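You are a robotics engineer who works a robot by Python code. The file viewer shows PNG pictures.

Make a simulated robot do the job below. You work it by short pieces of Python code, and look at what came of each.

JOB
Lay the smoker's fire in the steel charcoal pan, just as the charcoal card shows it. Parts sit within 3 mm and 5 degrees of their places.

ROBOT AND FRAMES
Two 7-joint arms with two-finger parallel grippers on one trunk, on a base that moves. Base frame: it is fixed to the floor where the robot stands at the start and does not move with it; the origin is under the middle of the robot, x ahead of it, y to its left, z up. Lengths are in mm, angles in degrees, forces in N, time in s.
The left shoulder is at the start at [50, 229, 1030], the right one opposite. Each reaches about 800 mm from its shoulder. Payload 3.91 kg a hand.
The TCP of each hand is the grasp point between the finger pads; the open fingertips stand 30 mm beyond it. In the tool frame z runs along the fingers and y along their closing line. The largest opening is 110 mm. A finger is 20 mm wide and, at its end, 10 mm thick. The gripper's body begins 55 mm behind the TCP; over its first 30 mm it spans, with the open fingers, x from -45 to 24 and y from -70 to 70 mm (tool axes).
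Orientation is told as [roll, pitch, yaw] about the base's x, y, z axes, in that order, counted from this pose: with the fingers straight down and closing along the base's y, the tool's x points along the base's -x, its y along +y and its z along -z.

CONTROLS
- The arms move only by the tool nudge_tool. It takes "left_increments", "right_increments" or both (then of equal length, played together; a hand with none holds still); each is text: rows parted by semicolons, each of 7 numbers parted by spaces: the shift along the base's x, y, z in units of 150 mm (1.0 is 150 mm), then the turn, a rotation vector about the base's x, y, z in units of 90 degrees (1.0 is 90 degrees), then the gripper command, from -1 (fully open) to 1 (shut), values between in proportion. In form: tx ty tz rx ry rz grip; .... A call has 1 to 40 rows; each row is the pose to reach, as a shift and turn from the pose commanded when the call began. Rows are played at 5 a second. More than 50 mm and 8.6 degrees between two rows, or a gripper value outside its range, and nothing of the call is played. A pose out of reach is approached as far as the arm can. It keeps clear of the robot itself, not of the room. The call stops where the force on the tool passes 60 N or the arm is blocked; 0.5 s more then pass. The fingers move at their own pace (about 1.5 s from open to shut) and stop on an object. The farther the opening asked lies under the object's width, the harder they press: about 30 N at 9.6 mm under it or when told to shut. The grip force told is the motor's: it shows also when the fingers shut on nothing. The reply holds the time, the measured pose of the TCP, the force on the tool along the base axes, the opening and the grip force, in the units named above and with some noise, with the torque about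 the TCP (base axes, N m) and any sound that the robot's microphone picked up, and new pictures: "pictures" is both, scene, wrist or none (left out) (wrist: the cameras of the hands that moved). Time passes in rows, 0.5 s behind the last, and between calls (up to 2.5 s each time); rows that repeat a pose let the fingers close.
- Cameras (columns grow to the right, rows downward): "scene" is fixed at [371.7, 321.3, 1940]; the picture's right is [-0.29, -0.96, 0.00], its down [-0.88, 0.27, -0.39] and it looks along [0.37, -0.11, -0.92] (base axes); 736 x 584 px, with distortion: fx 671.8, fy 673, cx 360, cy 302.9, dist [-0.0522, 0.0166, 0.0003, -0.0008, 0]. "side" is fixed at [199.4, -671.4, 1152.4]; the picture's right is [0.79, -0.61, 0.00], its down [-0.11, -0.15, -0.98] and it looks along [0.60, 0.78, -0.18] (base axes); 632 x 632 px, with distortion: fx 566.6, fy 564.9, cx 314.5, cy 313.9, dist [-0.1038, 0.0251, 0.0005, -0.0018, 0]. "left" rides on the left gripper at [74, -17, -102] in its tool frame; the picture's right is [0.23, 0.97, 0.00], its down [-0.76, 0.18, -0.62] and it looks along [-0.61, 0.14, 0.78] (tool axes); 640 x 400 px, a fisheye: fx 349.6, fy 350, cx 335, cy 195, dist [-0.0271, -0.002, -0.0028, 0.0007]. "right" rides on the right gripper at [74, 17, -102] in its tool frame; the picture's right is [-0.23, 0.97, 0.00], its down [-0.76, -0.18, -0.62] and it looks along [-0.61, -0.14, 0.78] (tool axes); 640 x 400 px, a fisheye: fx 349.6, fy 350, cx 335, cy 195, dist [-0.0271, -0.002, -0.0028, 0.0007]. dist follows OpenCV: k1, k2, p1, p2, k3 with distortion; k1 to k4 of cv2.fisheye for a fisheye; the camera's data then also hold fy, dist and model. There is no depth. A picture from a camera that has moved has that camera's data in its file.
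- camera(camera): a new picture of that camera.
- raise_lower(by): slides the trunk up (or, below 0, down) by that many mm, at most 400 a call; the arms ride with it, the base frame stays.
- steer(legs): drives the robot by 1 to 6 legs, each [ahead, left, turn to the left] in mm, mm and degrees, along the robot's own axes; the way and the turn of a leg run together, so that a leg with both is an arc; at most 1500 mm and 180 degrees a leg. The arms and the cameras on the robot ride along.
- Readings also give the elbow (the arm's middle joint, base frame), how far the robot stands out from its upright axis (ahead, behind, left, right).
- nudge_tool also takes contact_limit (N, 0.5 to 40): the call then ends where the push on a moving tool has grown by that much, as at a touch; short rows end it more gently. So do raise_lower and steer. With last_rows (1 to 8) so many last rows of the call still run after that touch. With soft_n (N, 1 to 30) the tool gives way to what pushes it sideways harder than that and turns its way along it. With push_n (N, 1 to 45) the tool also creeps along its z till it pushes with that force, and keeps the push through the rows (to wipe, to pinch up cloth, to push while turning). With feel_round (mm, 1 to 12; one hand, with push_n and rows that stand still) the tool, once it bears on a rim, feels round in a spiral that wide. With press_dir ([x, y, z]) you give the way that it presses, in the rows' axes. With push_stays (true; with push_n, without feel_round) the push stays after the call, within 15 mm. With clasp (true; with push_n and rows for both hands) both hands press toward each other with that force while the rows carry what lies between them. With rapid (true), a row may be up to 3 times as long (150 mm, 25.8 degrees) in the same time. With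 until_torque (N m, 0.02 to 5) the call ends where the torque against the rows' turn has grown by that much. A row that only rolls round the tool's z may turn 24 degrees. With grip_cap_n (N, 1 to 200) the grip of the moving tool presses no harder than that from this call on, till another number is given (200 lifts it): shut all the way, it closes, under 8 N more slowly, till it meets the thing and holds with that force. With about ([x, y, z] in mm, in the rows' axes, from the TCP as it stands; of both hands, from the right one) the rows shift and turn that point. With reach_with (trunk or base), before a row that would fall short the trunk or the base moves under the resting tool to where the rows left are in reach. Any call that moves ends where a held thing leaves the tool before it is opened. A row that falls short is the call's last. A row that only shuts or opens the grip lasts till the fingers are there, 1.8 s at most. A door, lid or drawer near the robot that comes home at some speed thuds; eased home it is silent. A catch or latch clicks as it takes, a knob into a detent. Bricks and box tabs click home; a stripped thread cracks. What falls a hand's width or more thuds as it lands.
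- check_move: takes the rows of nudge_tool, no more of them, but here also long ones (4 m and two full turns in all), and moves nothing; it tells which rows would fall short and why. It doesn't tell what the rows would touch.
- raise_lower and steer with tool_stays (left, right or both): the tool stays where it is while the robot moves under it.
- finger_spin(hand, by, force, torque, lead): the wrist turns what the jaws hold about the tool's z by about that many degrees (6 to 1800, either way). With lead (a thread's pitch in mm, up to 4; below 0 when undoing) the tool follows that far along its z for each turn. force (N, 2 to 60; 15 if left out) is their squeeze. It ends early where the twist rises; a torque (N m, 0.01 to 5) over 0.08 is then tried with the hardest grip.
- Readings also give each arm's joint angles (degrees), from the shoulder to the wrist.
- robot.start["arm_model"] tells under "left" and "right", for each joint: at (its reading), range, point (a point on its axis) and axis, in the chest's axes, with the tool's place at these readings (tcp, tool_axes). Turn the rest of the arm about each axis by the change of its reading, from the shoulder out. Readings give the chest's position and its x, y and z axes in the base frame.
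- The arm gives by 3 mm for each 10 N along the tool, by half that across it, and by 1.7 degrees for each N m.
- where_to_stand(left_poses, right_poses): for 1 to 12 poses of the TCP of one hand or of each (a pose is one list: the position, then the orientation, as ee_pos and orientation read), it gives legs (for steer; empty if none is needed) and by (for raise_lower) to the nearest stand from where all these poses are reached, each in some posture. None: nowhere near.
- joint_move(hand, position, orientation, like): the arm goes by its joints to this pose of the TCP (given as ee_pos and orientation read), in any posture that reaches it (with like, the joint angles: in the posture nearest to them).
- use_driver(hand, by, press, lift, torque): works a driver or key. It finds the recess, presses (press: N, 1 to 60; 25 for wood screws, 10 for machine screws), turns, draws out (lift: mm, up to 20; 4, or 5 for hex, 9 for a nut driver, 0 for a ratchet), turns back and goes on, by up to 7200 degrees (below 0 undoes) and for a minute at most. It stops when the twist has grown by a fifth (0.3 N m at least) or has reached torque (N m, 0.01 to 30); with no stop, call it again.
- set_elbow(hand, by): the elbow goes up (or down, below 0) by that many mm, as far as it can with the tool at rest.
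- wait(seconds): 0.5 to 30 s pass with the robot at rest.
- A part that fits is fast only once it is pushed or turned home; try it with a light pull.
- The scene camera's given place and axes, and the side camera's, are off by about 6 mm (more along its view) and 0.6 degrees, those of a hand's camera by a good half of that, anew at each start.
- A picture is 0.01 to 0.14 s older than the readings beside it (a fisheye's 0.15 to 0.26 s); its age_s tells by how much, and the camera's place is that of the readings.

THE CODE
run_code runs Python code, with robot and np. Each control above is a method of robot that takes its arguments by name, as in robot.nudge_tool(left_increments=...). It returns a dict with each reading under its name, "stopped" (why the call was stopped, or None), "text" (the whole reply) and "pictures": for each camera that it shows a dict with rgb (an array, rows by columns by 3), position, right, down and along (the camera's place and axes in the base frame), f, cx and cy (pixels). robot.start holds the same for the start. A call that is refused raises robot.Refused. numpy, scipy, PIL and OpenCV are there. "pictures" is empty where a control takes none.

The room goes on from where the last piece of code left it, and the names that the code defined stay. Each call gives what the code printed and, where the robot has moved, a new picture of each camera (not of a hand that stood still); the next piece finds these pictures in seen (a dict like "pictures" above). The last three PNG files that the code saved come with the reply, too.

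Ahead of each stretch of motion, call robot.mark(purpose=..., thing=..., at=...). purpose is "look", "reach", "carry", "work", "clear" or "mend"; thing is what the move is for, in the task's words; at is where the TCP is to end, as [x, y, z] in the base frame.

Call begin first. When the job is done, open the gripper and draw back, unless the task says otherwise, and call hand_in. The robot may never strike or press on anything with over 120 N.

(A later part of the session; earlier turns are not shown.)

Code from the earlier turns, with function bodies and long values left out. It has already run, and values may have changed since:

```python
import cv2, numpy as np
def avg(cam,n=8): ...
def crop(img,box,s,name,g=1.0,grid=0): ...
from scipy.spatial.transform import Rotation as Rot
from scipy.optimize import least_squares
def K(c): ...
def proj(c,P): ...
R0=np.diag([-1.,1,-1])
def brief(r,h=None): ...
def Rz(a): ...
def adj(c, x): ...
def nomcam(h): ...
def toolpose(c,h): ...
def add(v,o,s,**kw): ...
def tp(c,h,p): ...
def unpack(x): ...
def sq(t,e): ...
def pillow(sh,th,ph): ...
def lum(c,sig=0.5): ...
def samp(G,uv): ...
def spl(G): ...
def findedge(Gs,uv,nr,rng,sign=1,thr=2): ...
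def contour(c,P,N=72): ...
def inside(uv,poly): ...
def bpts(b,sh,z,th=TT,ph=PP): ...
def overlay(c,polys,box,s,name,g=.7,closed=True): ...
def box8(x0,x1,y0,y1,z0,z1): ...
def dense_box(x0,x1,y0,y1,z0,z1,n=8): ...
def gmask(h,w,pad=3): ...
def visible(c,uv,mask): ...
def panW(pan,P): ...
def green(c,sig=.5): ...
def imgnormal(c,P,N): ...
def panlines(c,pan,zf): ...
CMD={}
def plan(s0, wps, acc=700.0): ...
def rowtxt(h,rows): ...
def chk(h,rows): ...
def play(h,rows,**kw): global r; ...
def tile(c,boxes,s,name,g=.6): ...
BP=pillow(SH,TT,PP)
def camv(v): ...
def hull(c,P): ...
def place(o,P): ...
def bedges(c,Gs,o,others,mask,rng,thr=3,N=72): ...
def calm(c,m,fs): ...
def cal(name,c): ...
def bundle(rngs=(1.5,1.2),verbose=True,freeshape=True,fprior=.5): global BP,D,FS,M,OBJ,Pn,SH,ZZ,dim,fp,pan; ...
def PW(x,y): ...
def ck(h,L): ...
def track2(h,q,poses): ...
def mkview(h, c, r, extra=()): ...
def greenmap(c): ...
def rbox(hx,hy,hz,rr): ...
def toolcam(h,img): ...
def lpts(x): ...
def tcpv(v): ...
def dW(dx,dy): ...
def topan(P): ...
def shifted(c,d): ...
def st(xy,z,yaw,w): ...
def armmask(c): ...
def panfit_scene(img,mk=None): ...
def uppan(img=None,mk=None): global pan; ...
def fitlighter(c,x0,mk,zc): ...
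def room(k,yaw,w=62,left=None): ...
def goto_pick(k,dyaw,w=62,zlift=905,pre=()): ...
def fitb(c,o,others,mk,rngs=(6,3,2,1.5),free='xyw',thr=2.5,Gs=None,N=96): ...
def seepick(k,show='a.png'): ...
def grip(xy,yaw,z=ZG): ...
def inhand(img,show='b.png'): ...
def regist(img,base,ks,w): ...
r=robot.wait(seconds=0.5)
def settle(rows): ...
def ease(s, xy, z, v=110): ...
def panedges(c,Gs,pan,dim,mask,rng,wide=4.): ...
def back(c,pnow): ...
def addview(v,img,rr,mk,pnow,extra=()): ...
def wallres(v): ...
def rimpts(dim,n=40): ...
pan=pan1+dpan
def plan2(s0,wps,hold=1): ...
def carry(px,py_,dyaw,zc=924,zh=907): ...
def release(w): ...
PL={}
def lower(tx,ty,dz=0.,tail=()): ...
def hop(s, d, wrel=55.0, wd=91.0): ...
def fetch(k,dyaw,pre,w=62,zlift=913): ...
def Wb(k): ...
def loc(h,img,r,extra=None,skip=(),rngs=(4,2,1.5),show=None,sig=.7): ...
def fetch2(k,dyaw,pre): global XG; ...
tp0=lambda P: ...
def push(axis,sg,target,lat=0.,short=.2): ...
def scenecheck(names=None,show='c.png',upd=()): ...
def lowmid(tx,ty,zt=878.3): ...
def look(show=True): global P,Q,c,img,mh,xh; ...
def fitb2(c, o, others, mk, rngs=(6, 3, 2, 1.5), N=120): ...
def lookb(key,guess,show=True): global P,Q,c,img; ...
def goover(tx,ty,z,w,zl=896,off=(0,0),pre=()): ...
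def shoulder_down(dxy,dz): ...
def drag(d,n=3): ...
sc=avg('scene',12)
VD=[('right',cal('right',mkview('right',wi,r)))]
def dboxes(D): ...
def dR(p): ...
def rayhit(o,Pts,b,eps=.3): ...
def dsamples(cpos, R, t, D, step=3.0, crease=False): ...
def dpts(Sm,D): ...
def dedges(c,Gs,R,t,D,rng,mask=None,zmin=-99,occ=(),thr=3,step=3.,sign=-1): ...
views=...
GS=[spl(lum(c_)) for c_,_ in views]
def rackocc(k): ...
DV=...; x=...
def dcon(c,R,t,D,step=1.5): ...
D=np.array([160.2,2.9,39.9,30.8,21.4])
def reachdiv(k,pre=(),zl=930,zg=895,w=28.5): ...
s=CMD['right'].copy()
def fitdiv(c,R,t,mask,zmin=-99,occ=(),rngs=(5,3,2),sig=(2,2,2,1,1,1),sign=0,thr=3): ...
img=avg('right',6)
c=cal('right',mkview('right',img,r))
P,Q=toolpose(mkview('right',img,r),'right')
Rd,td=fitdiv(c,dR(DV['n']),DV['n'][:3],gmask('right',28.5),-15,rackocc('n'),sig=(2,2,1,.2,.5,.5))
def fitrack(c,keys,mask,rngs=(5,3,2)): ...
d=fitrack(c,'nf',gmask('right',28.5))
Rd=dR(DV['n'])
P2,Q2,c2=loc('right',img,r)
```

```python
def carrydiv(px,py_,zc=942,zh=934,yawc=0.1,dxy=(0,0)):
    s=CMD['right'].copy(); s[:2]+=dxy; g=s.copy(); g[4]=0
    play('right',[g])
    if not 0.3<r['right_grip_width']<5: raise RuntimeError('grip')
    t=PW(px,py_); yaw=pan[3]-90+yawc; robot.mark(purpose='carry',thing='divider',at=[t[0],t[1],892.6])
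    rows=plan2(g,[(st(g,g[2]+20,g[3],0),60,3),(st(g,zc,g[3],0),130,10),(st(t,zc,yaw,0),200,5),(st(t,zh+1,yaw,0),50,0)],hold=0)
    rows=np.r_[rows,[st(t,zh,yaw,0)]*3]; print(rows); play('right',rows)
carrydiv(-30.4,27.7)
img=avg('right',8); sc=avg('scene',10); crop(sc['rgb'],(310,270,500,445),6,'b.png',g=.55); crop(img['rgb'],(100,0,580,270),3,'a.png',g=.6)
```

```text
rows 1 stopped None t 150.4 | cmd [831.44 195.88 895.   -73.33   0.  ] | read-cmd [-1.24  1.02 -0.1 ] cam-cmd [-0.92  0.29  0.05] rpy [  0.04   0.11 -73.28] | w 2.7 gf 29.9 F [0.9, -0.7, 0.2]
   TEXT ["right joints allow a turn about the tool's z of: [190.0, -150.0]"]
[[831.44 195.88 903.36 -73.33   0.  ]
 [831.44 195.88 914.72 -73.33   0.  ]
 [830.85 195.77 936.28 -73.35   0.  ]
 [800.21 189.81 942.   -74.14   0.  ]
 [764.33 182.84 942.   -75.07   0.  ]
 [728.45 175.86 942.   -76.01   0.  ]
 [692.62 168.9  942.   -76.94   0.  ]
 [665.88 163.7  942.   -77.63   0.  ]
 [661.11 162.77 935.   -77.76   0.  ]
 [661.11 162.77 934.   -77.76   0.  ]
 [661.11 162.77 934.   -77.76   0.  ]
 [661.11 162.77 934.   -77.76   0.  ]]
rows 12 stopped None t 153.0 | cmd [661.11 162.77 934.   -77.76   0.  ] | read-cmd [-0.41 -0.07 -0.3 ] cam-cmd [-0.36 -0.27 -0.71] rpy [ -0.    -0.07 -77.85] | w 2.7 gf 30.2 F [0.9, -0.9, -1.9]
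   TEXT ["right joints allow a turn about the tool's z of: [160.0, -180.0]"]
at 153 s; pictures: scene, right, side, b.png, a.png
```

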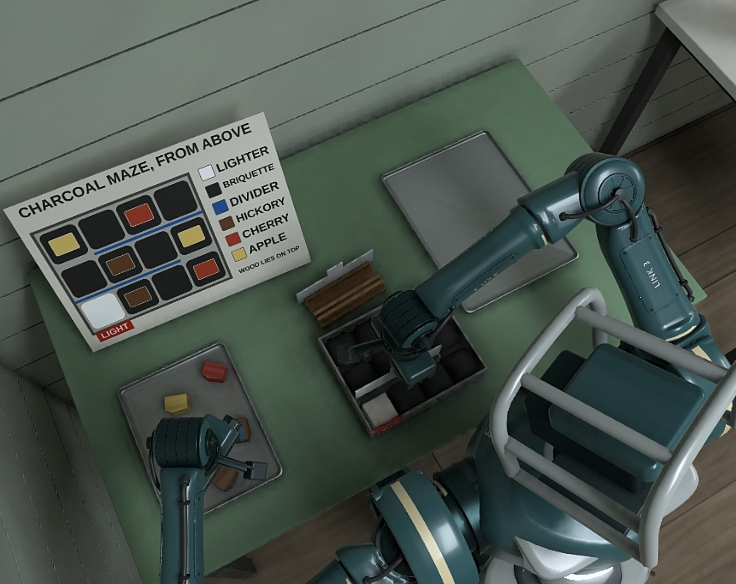

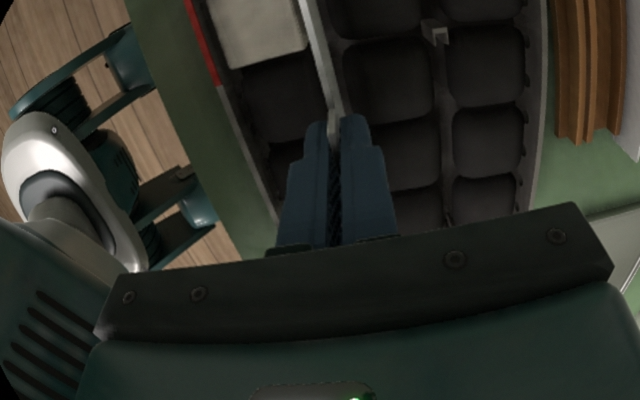

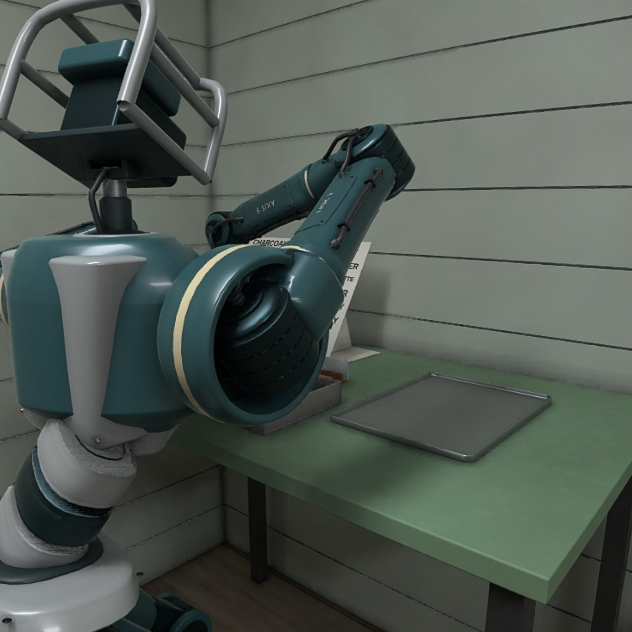

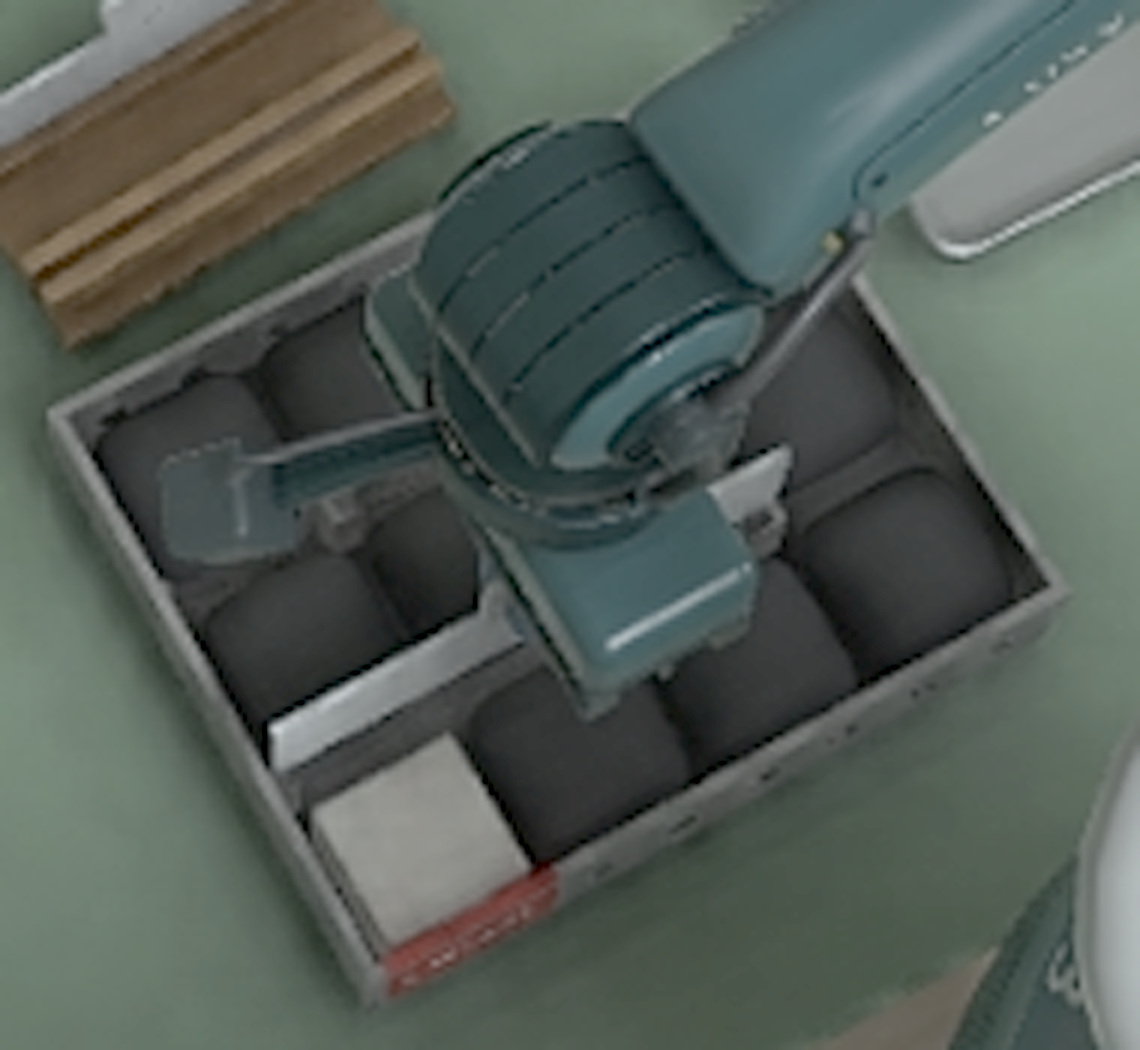

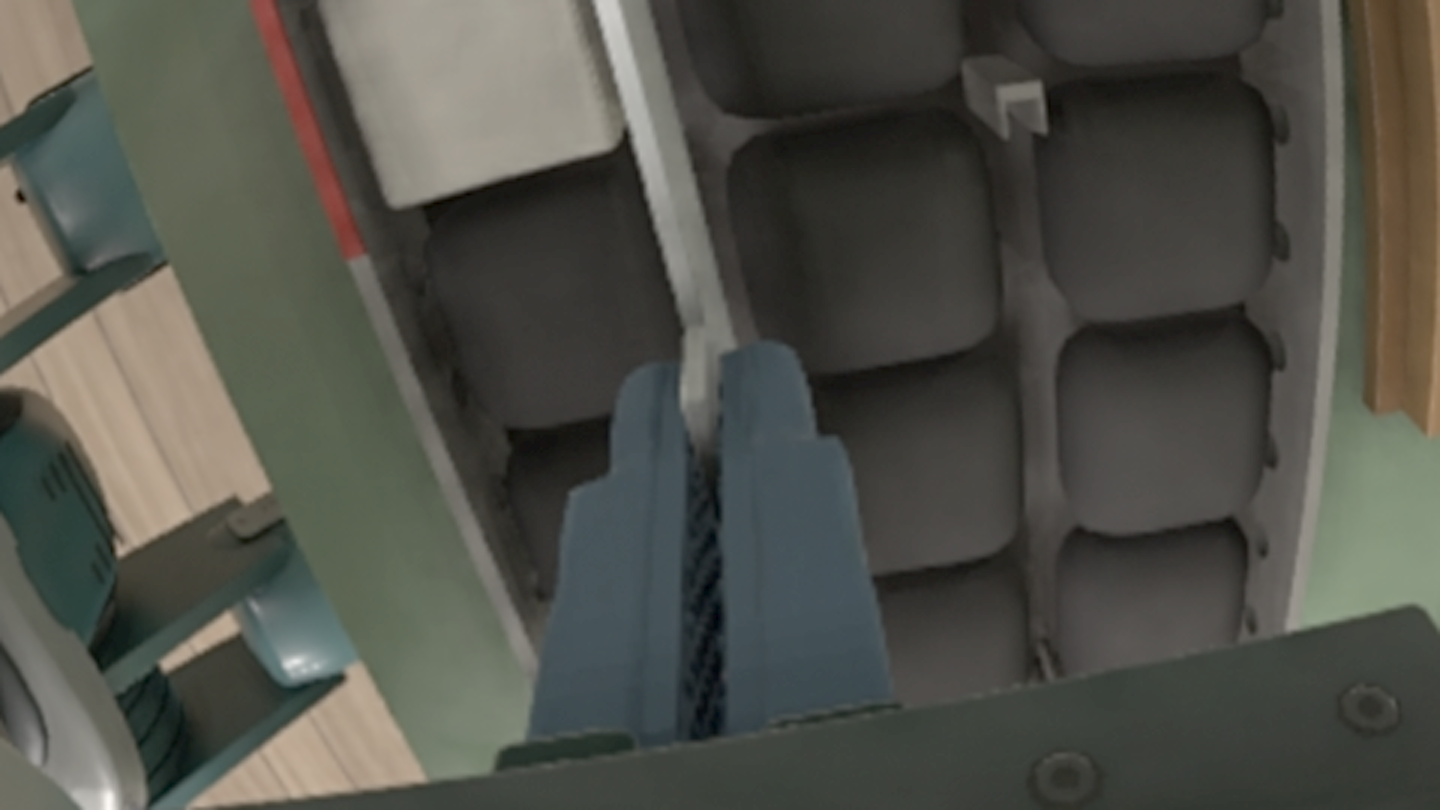

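```python
def lookdiv(XH=(0,.2,28.1)):
    global img,sc,P,Q,c,Rd,td
    img=avg('right',8); sc=avg('scene',10); cs=cal('scene',sc); mk=armmask(cs); uppan(sc,None)
    Rt=R0.T@Rz(90)   # divider axes in tool axes
    ct=toolcam('right',img); tt=-Rt@np.array(XH)
    mh=np.zeros((400,640),np.uint8)
    for b in dboxes(D): cv2.fillConvexPoly(mh,cv2.convexHull(proj(ct,dense_box(*b.T.ravel())@Rt.T+tt).round().astype(np.int32)),1)
    mh=cv2.dilate(mh,np.ones((9,9),np.uint8))
    P,Q,c=loc('right',img,r,mh)
    Rh,th=fitdiv(ct,Rt,tt,gmask('right',3,1),rngs=(4,2,1.5),sig=(.5,.3,.3,.3,.5,.5),sign=-1)
    Rd=Q@Rh; td=P+Q@th; ends=np.array([[0,D[0]/2,-D[2]],[0,-D[0]/2,-D[2]]])
    print('wrist: bottom ends',topan(ends@Rd.T+td).round(2).tolist())
    Rs,ts=fitdiv(cs,Rd,td,mk,rngs=(2,1.5,1.2),sig=(2,2,.25,.5,.3,1),sign=-1,thr=6)
    print('scene: bottom ends',topan(ends@Rs.T+ts).round(2).tolist())
    overlay(c,[dcon(c,Rd,td,D)]+panlines(c,pan,-37)[:2]+[contour(c,place(Wb(k),BP))[3] for k in PL],(130,0,560,270),3.3,'a.png',g=.6)
    overlay(cs,[dcon(cs,Rs,ts,D,3)],(335,310,470,420),10,'b.png',g=.55)
    return topan(ends@Rd.T+td),topan(ends@Rs.T+ts)
ew,es=lookdiv()
```

```text
pan [696.7  142.05 860.72  12.09] change [ 0.04 -0.04  0.   -0.05] n 200
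loc: rim 65 {'F2': 19, 'F4': 11, 'F3': 24, 'M2': 16, 'M4': 5, 'M1': 11, 'M3': 8} shift [ 0.03  0.38 -0.04] in pan [-30.76  28.    72.74] yaw-pan -89.92
fitdiv [-0.1  -0.04  0.03  0.01 -0.2   0.03] 56 0.12
wrist: bottom ends [[-30.87, 107.76, 4.66], [-30.56, -52.44, 4.87]]
fitdiv [ 0.72  0.13  0.01 -0.47  0.09 -0.2 ] 106 0.1
scene: bottom ends [[-29.94, 107.56, 4.01], [-30.19, -52.63, 5.54]]
at 153 s; pictures: a.png, b.png
```

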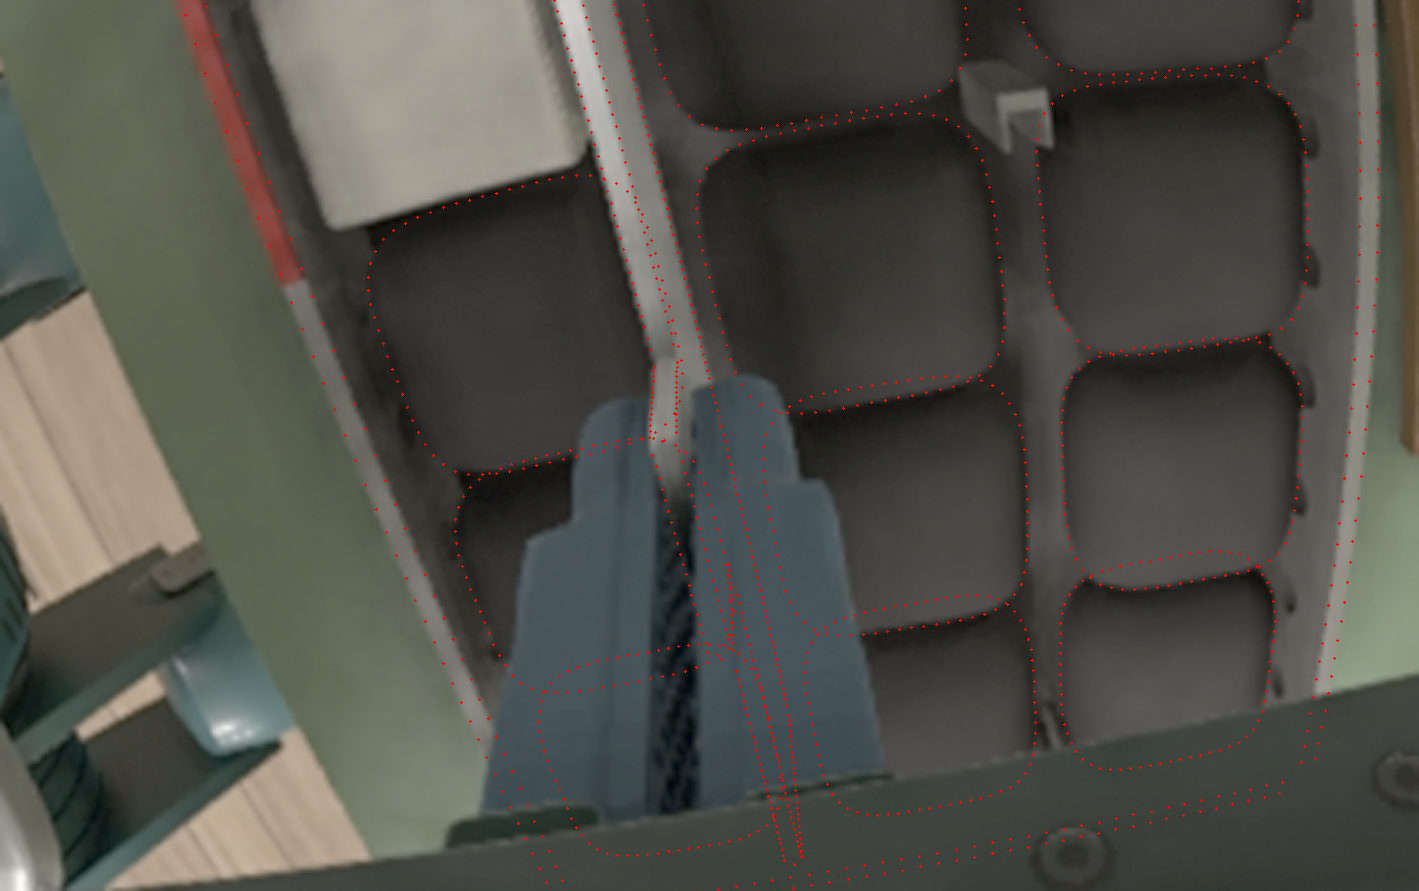

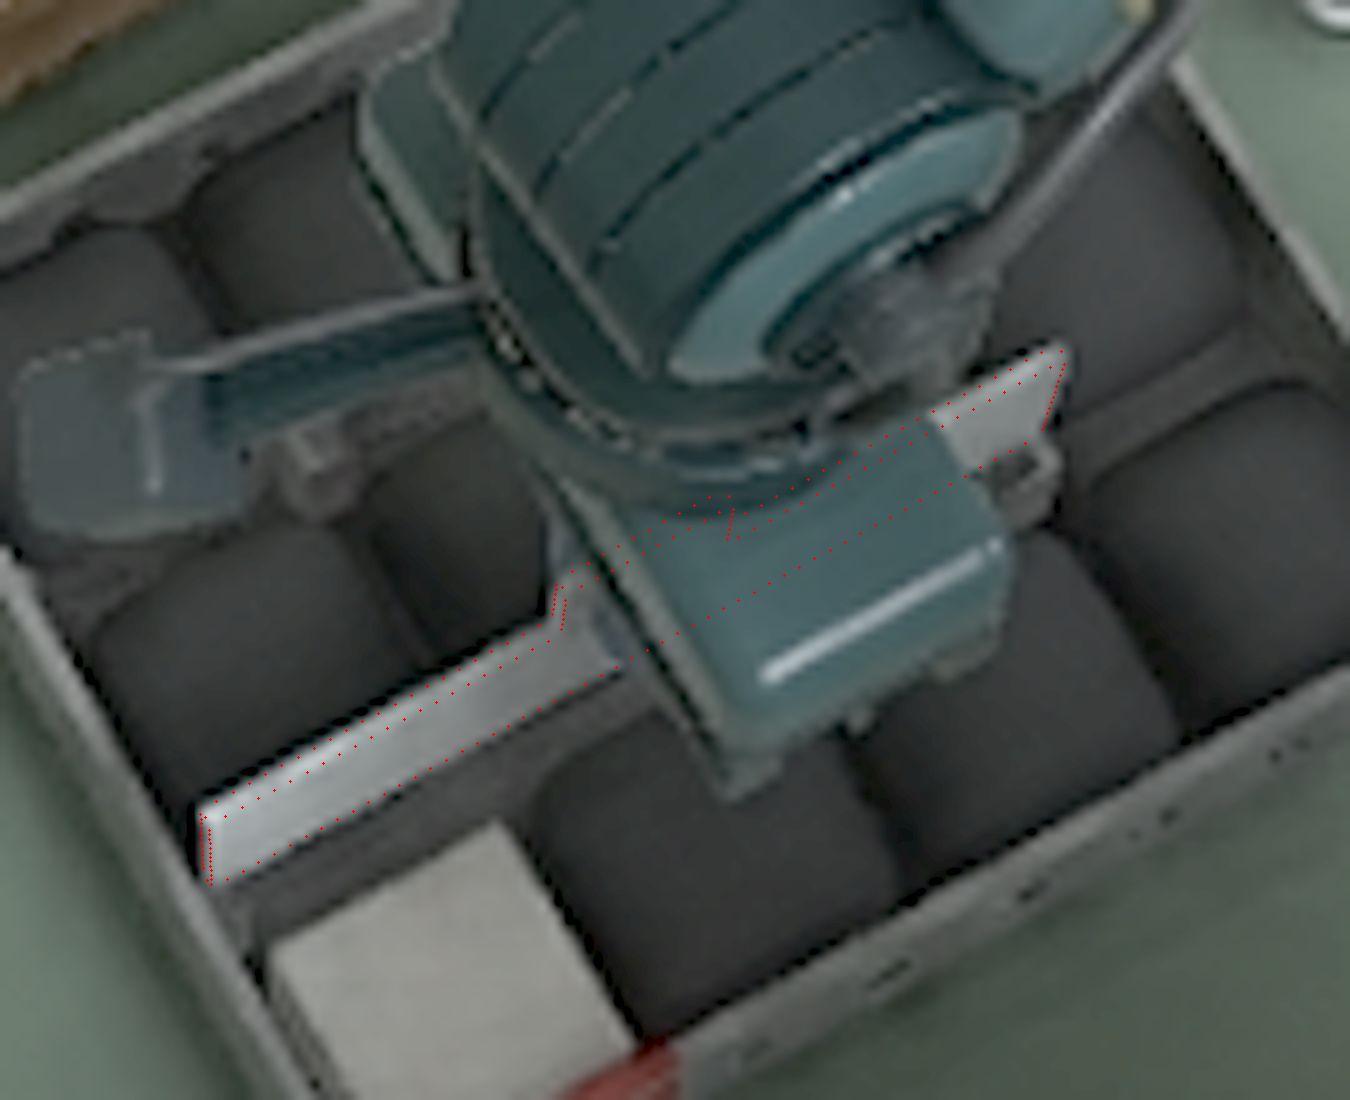

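```python
def playc(h,rows,**kw):
    s0=CMD[h].copy(); off=np.mean([toolpose(robot.camera(camera=h)['pictures'][h],h)[0] for _ in range(6)],0)-s0[:3]
    try: play(h,rows,**kw); return False
    except RuntimeError as e:
        p=np.mean([toolpose(robot.camera(camera=h)['pictures'][h],h)[0] for _ in range(6)],0); CMD[h][2]=p[2]-off[2]-.3*max(0,r[h+'_ft_force'][2]); print(e,CMD[h]); return True
s=CMD['right'].copy(); robot.mark(purpose='carry',thing='divider',at=[s[0],s[1],893])
zs=np.linspace(934,892.3,10)[1:]; rows=[st(s,z,s[3],0) for z in zs]
playc('right',rows+rows[-1:],contact_limit=5); print(r['text'][:600])
ew,es=lookdiv()
```

```text
rows 10 stopped None t 155.5 | cmd [661.11 162.77 892.3  -77.76   0.  ] | read-cmd [-0.41  1.03 -0.5 ] cam-cmd [-1.21  1.01 -0.02] rpy [ -0.04  -0.13 -77.93] | w 2.7 gf 29.7 F [0.9, 0.2, -1.6]
   TEXT ["right joints allow a turn about the tool's z of: [160.0, -180.0]"]
time_s: 155.5
left_ee_pos: [588.4, 478.6, 929.8]
left_orientation: [-0.2, 0.0, 44.2]
left_ft_force: [0.4, 0.5, -0.3]
left_torque: [-0.01, 0.0, -0.02]
left_grip_width: 109.9
left_finger_force: 0.0
left_joint angles: [96.4, 99.9, -76.7, 125.8, 100.9, -106.3, 60.2]
left_elbow: [306.3, 539.7, 1031.6]
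right_ee_pos: [660.7, 163.8, 891.8]
right_orientation: [0.0, -0.1, -77.8]
right_ft_force: [0.9, 0.2, -1.6]
right_torque: [0.0, -0.03, 0.03]
right_grip_width: 2.7
right_finger_force: 29.7
right_joint angles: [124.4, -6.2, -106.9, 103.4, -58.3, 65.3, 6.2]
right_elbow: [732.0, -103.0, 1196.5]
right joint
pan [696.69 142.04 860.72  12.1 ] change [-0.01 -0.01  0.    0.01] n 229
loc: rim 50 {'F2': 19, 'F3': 20, 'N2': 11, 'M3': 9} shift [ 1.09 -0.88  0.35] in pan [-30.14  27.81  31.68] yaw-pan -89.96
fitdiv [-0.15  0.    0.01  0.   -0.36 -0.  ] 56 0.15
wrist: bottom ends [[-30.11, 107.58, -36.47], [-30.02, -52.62, -36.15]]
fitdiv [ 0.11  1.55 -0.    0.36  0.12  0.3 ] 126 0.11
scene: bottom ends [[-30.51, 109.38, -35.98], [-29.57, -50.82, -36.65]]
at 155 s; pictures: scene, right, side, a.png, b.png
```

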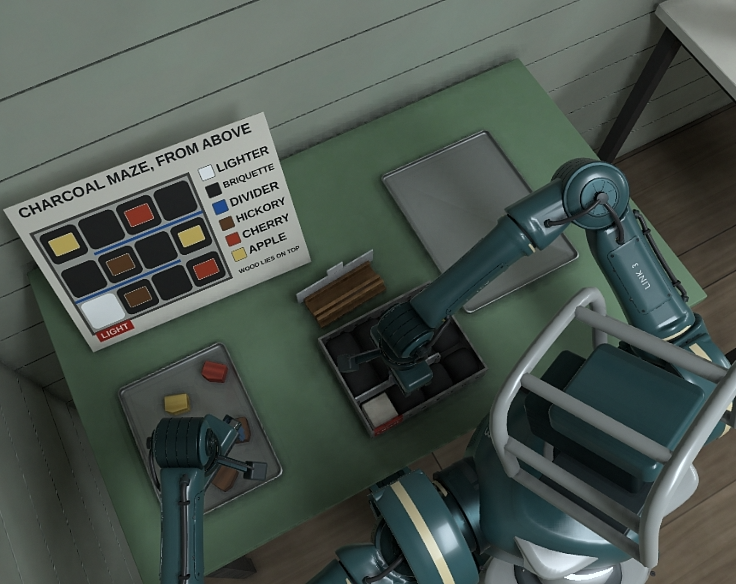

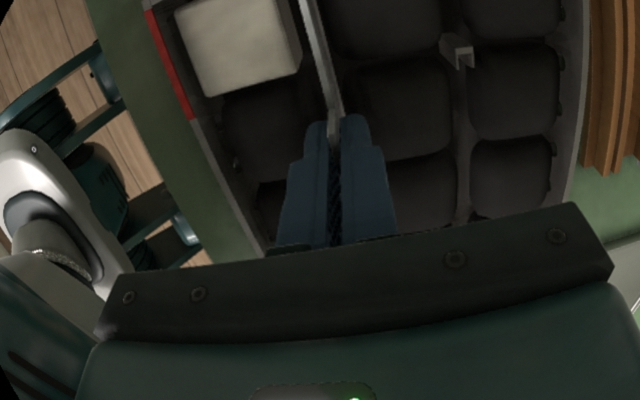

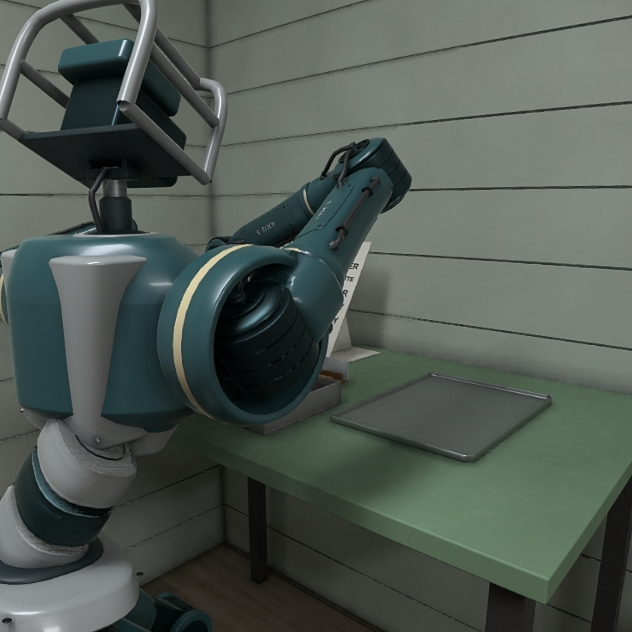

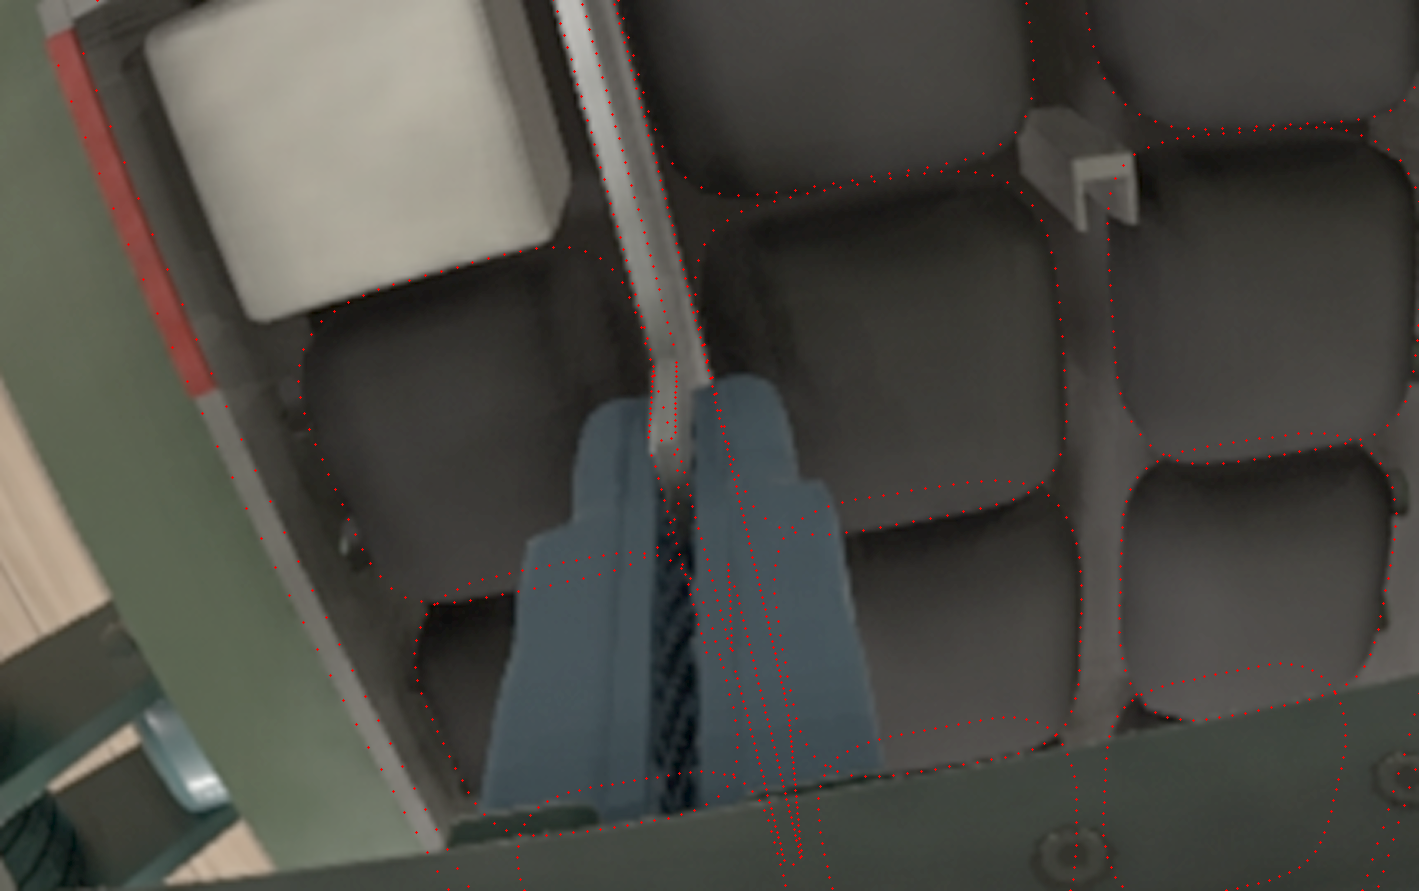

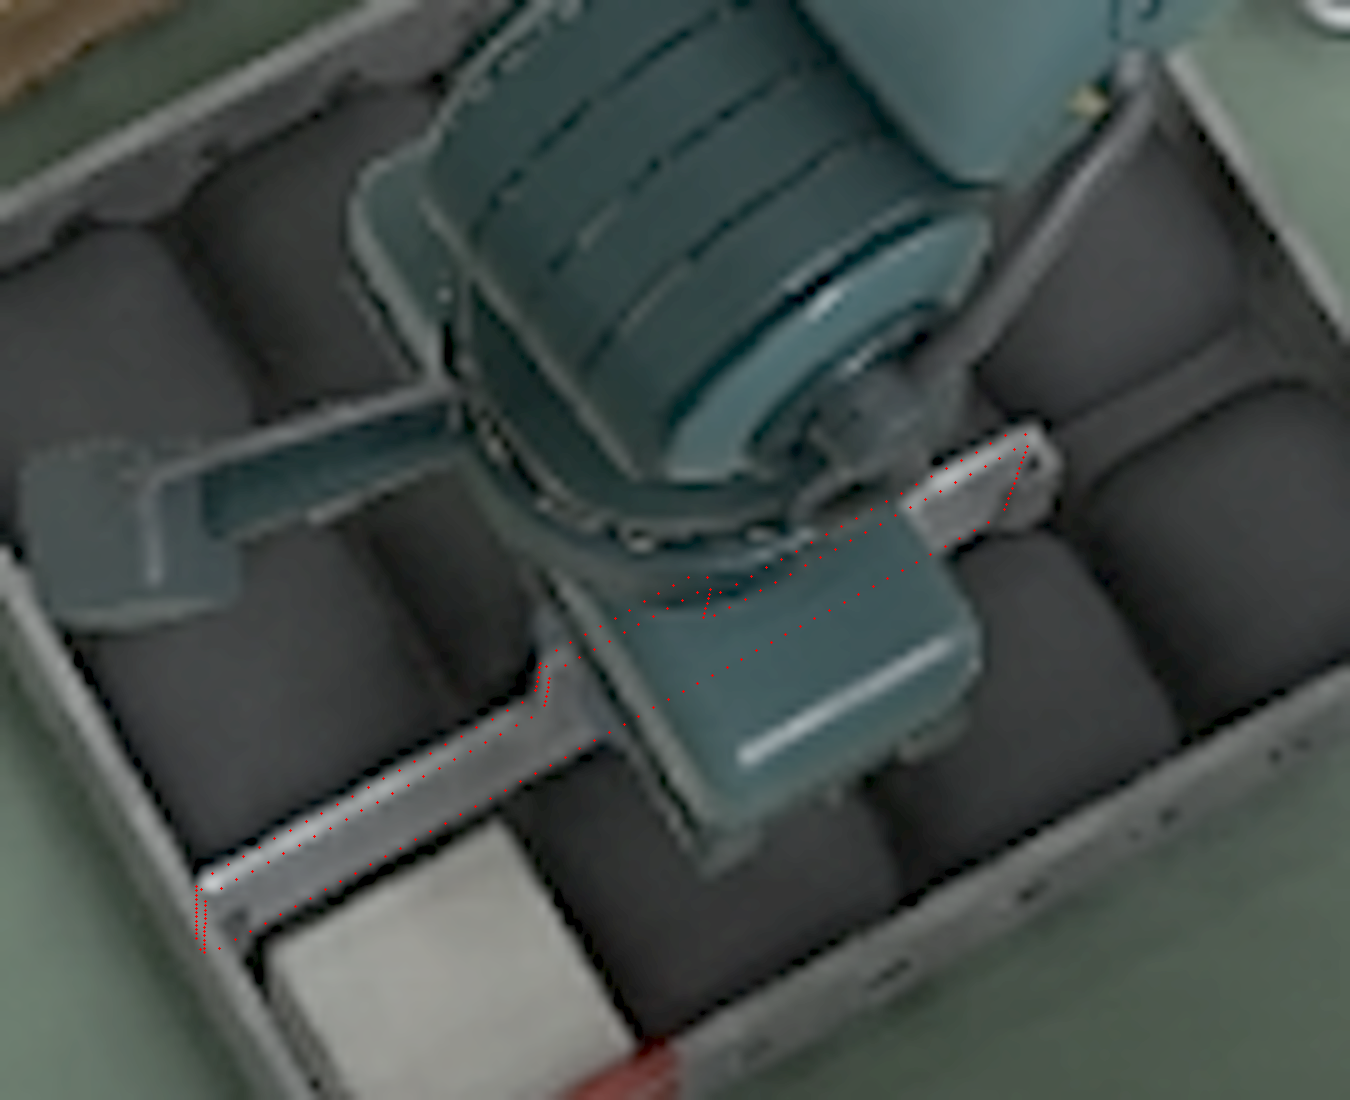

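```python
s=CMD['right'].copy(); rows=[st(s,z,s[3],0) for z in (891.3,890.4,889.8,889.8,889.8)]
playc('right',rows,contact_limit=3.5)
```

```text
rows 5 stopped stopped in row 3 (right hand): the force on the tool changed by as much as was asked; the commanded pose now lies on the row's line, as far along as the tool got t 156.5 | cmd [661.11 162.77 889.8  -77.76   0.  ] | read-cmd [-0.21  0.93  1.8 ] cam-cmd [-0.07  1.15  1.75] rpy [  0.05   0.11 -77.87] | w 2.7 gf 30.4 F [-0.3, -1.5, -0.2]
   TEXT ["right joints allow a turn about the tool's z of: [170.0, -180.0]", "stopped in row 3 (right hand): the force on the tool changed by as much as was asked; the commanded pose now lies on the row's line, as far along as the tool got"]
stopped: stopped in row 3 (right hand): the force on the tool changed by as much as was asked; the commanded pose now lies on the row's line, as far along as the tool got [661.11 162.77 891.56 -77.76   0.  ]
at 156 s; pictures: scene, side
```

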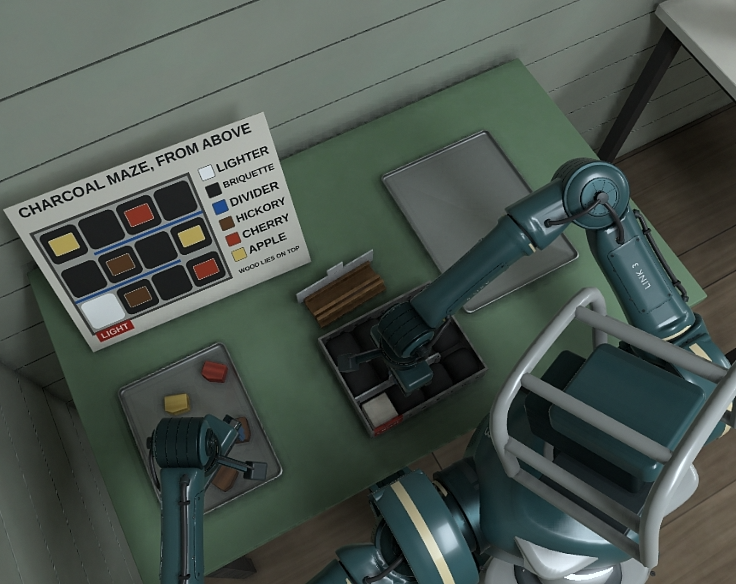

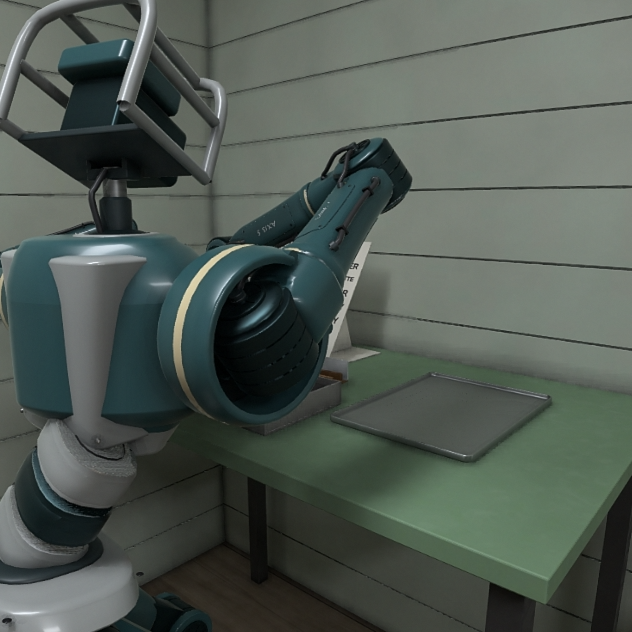

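```python
s=CMD['right'].copy(); robot.mark(purpose='clear',thing='divider',at=[s[0],s[1],930]); s[4]=24
play('right',[s])
reachdiv('f',zl=932,w=24)
img=avg('right',6); c=cal('right',mkview('right',img,r)); P,Q=toolpose(mkview('right',img,r),'right')
Rd,td=fitdiv(c,dR(DV['f']),DV['f'][:3],gmask('right',24),-15,rackocc('f'),sig=(2,2,1,.2,.5,.5))
print('TCP in divider frame',(P-td)@Rd,'rot',Rot.from_matrix(Rd.T@Q@R0.T).as_euler('xyz',degrees=True))
overlay(c,[dcon(c,Rd,td,D)],(160,0,520,270),4,'a.png')
scenecheck()
P2,Q2,c2=loc('right',img,r); print((P2-DV['f'][:3])@Rd)
```

```text
rows 1 stopped None t 157.1 | cmd [661.11 162.77 891.56 -77.76  24.  ] | read-cmd [2.29 0.63 0.64] cam-cmd [-0.05  0.68  1.17] rpy [  0.02   0.13 -77.9 ] | w 23.6 gf 0.0 F [0.1, 0.5, 0.1]
   TEXT ["right joints allow a turn about the tool's z of: [170.0, -180.0]"]
[[661.11 162.77 902.54 -77.76  24.  ]
 [667.31 164.1  927.26 -77.63  24.  ]
 [702.15 171.58 932.   -76.89  24.  ]
 [739.43 179.57 932.   -76.11  24.  ]
 [776.7  187.57 932.   -75.32  24.  ]
 [813.98 195.56 932.   -74.54  24.  ]
 [851.15 203.54 932.   -73.75  24.  ]
 [873.45 208.32 924.35 -73.29  24.  ]
 [873.5  208.33 907.19 -73.28  24.  ]
 [873.5  208.33 896.5  -73.28  24.  ]
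 [873.5  208.33 895.   -73.28  24.  ]
 [873.5  208.33 895.   -73.28  24.  ]]
every row is in reach
rows 12 stopped None t 159.5 | cmd [873.5  208.33 895.   -73.28  24.  ] | read-cmd [ 0.5  -1.43  0.5 ] cam-cmd [ 0.97 -0.02  1.55] rpy [ -0.06   0.05 -73.37] | w 23.6 gf 0.0 F [0.4, 0.1, 0.1]
   TEXT ["right joints allow a turn about the tool's z of: [220.0, -130.0]"]
fitdiv [-0.27 -0.   -0.23  0.   -0.04 -0.11] 78 0.18
TCP in divider frame [ 0.36 -1.44 28.49] rot [  0.03   0.06 -89.68]
pan [696.67 142.09 860.72  12.12] change [-0.02  0.06  0.    0.02] n 279
 scene F2 [60.9  27.47] yaw -0.1 55 0.12
 scene F4 [ 59.18 -81.02] yaw 0.1 48 0.18
 scene N3 [-61.86 -26.89] yaw -0.8 28 0.14
 scene F3 [ 61.2  -27.52] yaw -0.6 54 0.1
 scene F1 [61.36 81.62] yaw 0.2 47 0.21
 scene N2 [-61.42  27.76] yaw 0.4 23 0.12
 scene N4 [-62.   -81.44] yaw 0.2 31 0.09
 scene M2 [-0.72 26.38] yaw 0.1 28 0.08
 scene M4 [ -0.29 -81.18] yaw 0.1 54 0.2
 scene M1 [-0.34 80.89] yaw 1.0 33 0.13
 scene M3 [  0.59 -26.39] yaw -1.9 41 0.16
loc: rim 120 {'F1': 6, 'M1': 10} shift [ 0.21  0.7  -0.13] in pan [187.71  27.42  35.18] yaw-pan -85.5
[ 0.48 -0.83 28.13]
at 160 s; pictures: scene, right, side, a.png, c.png
```

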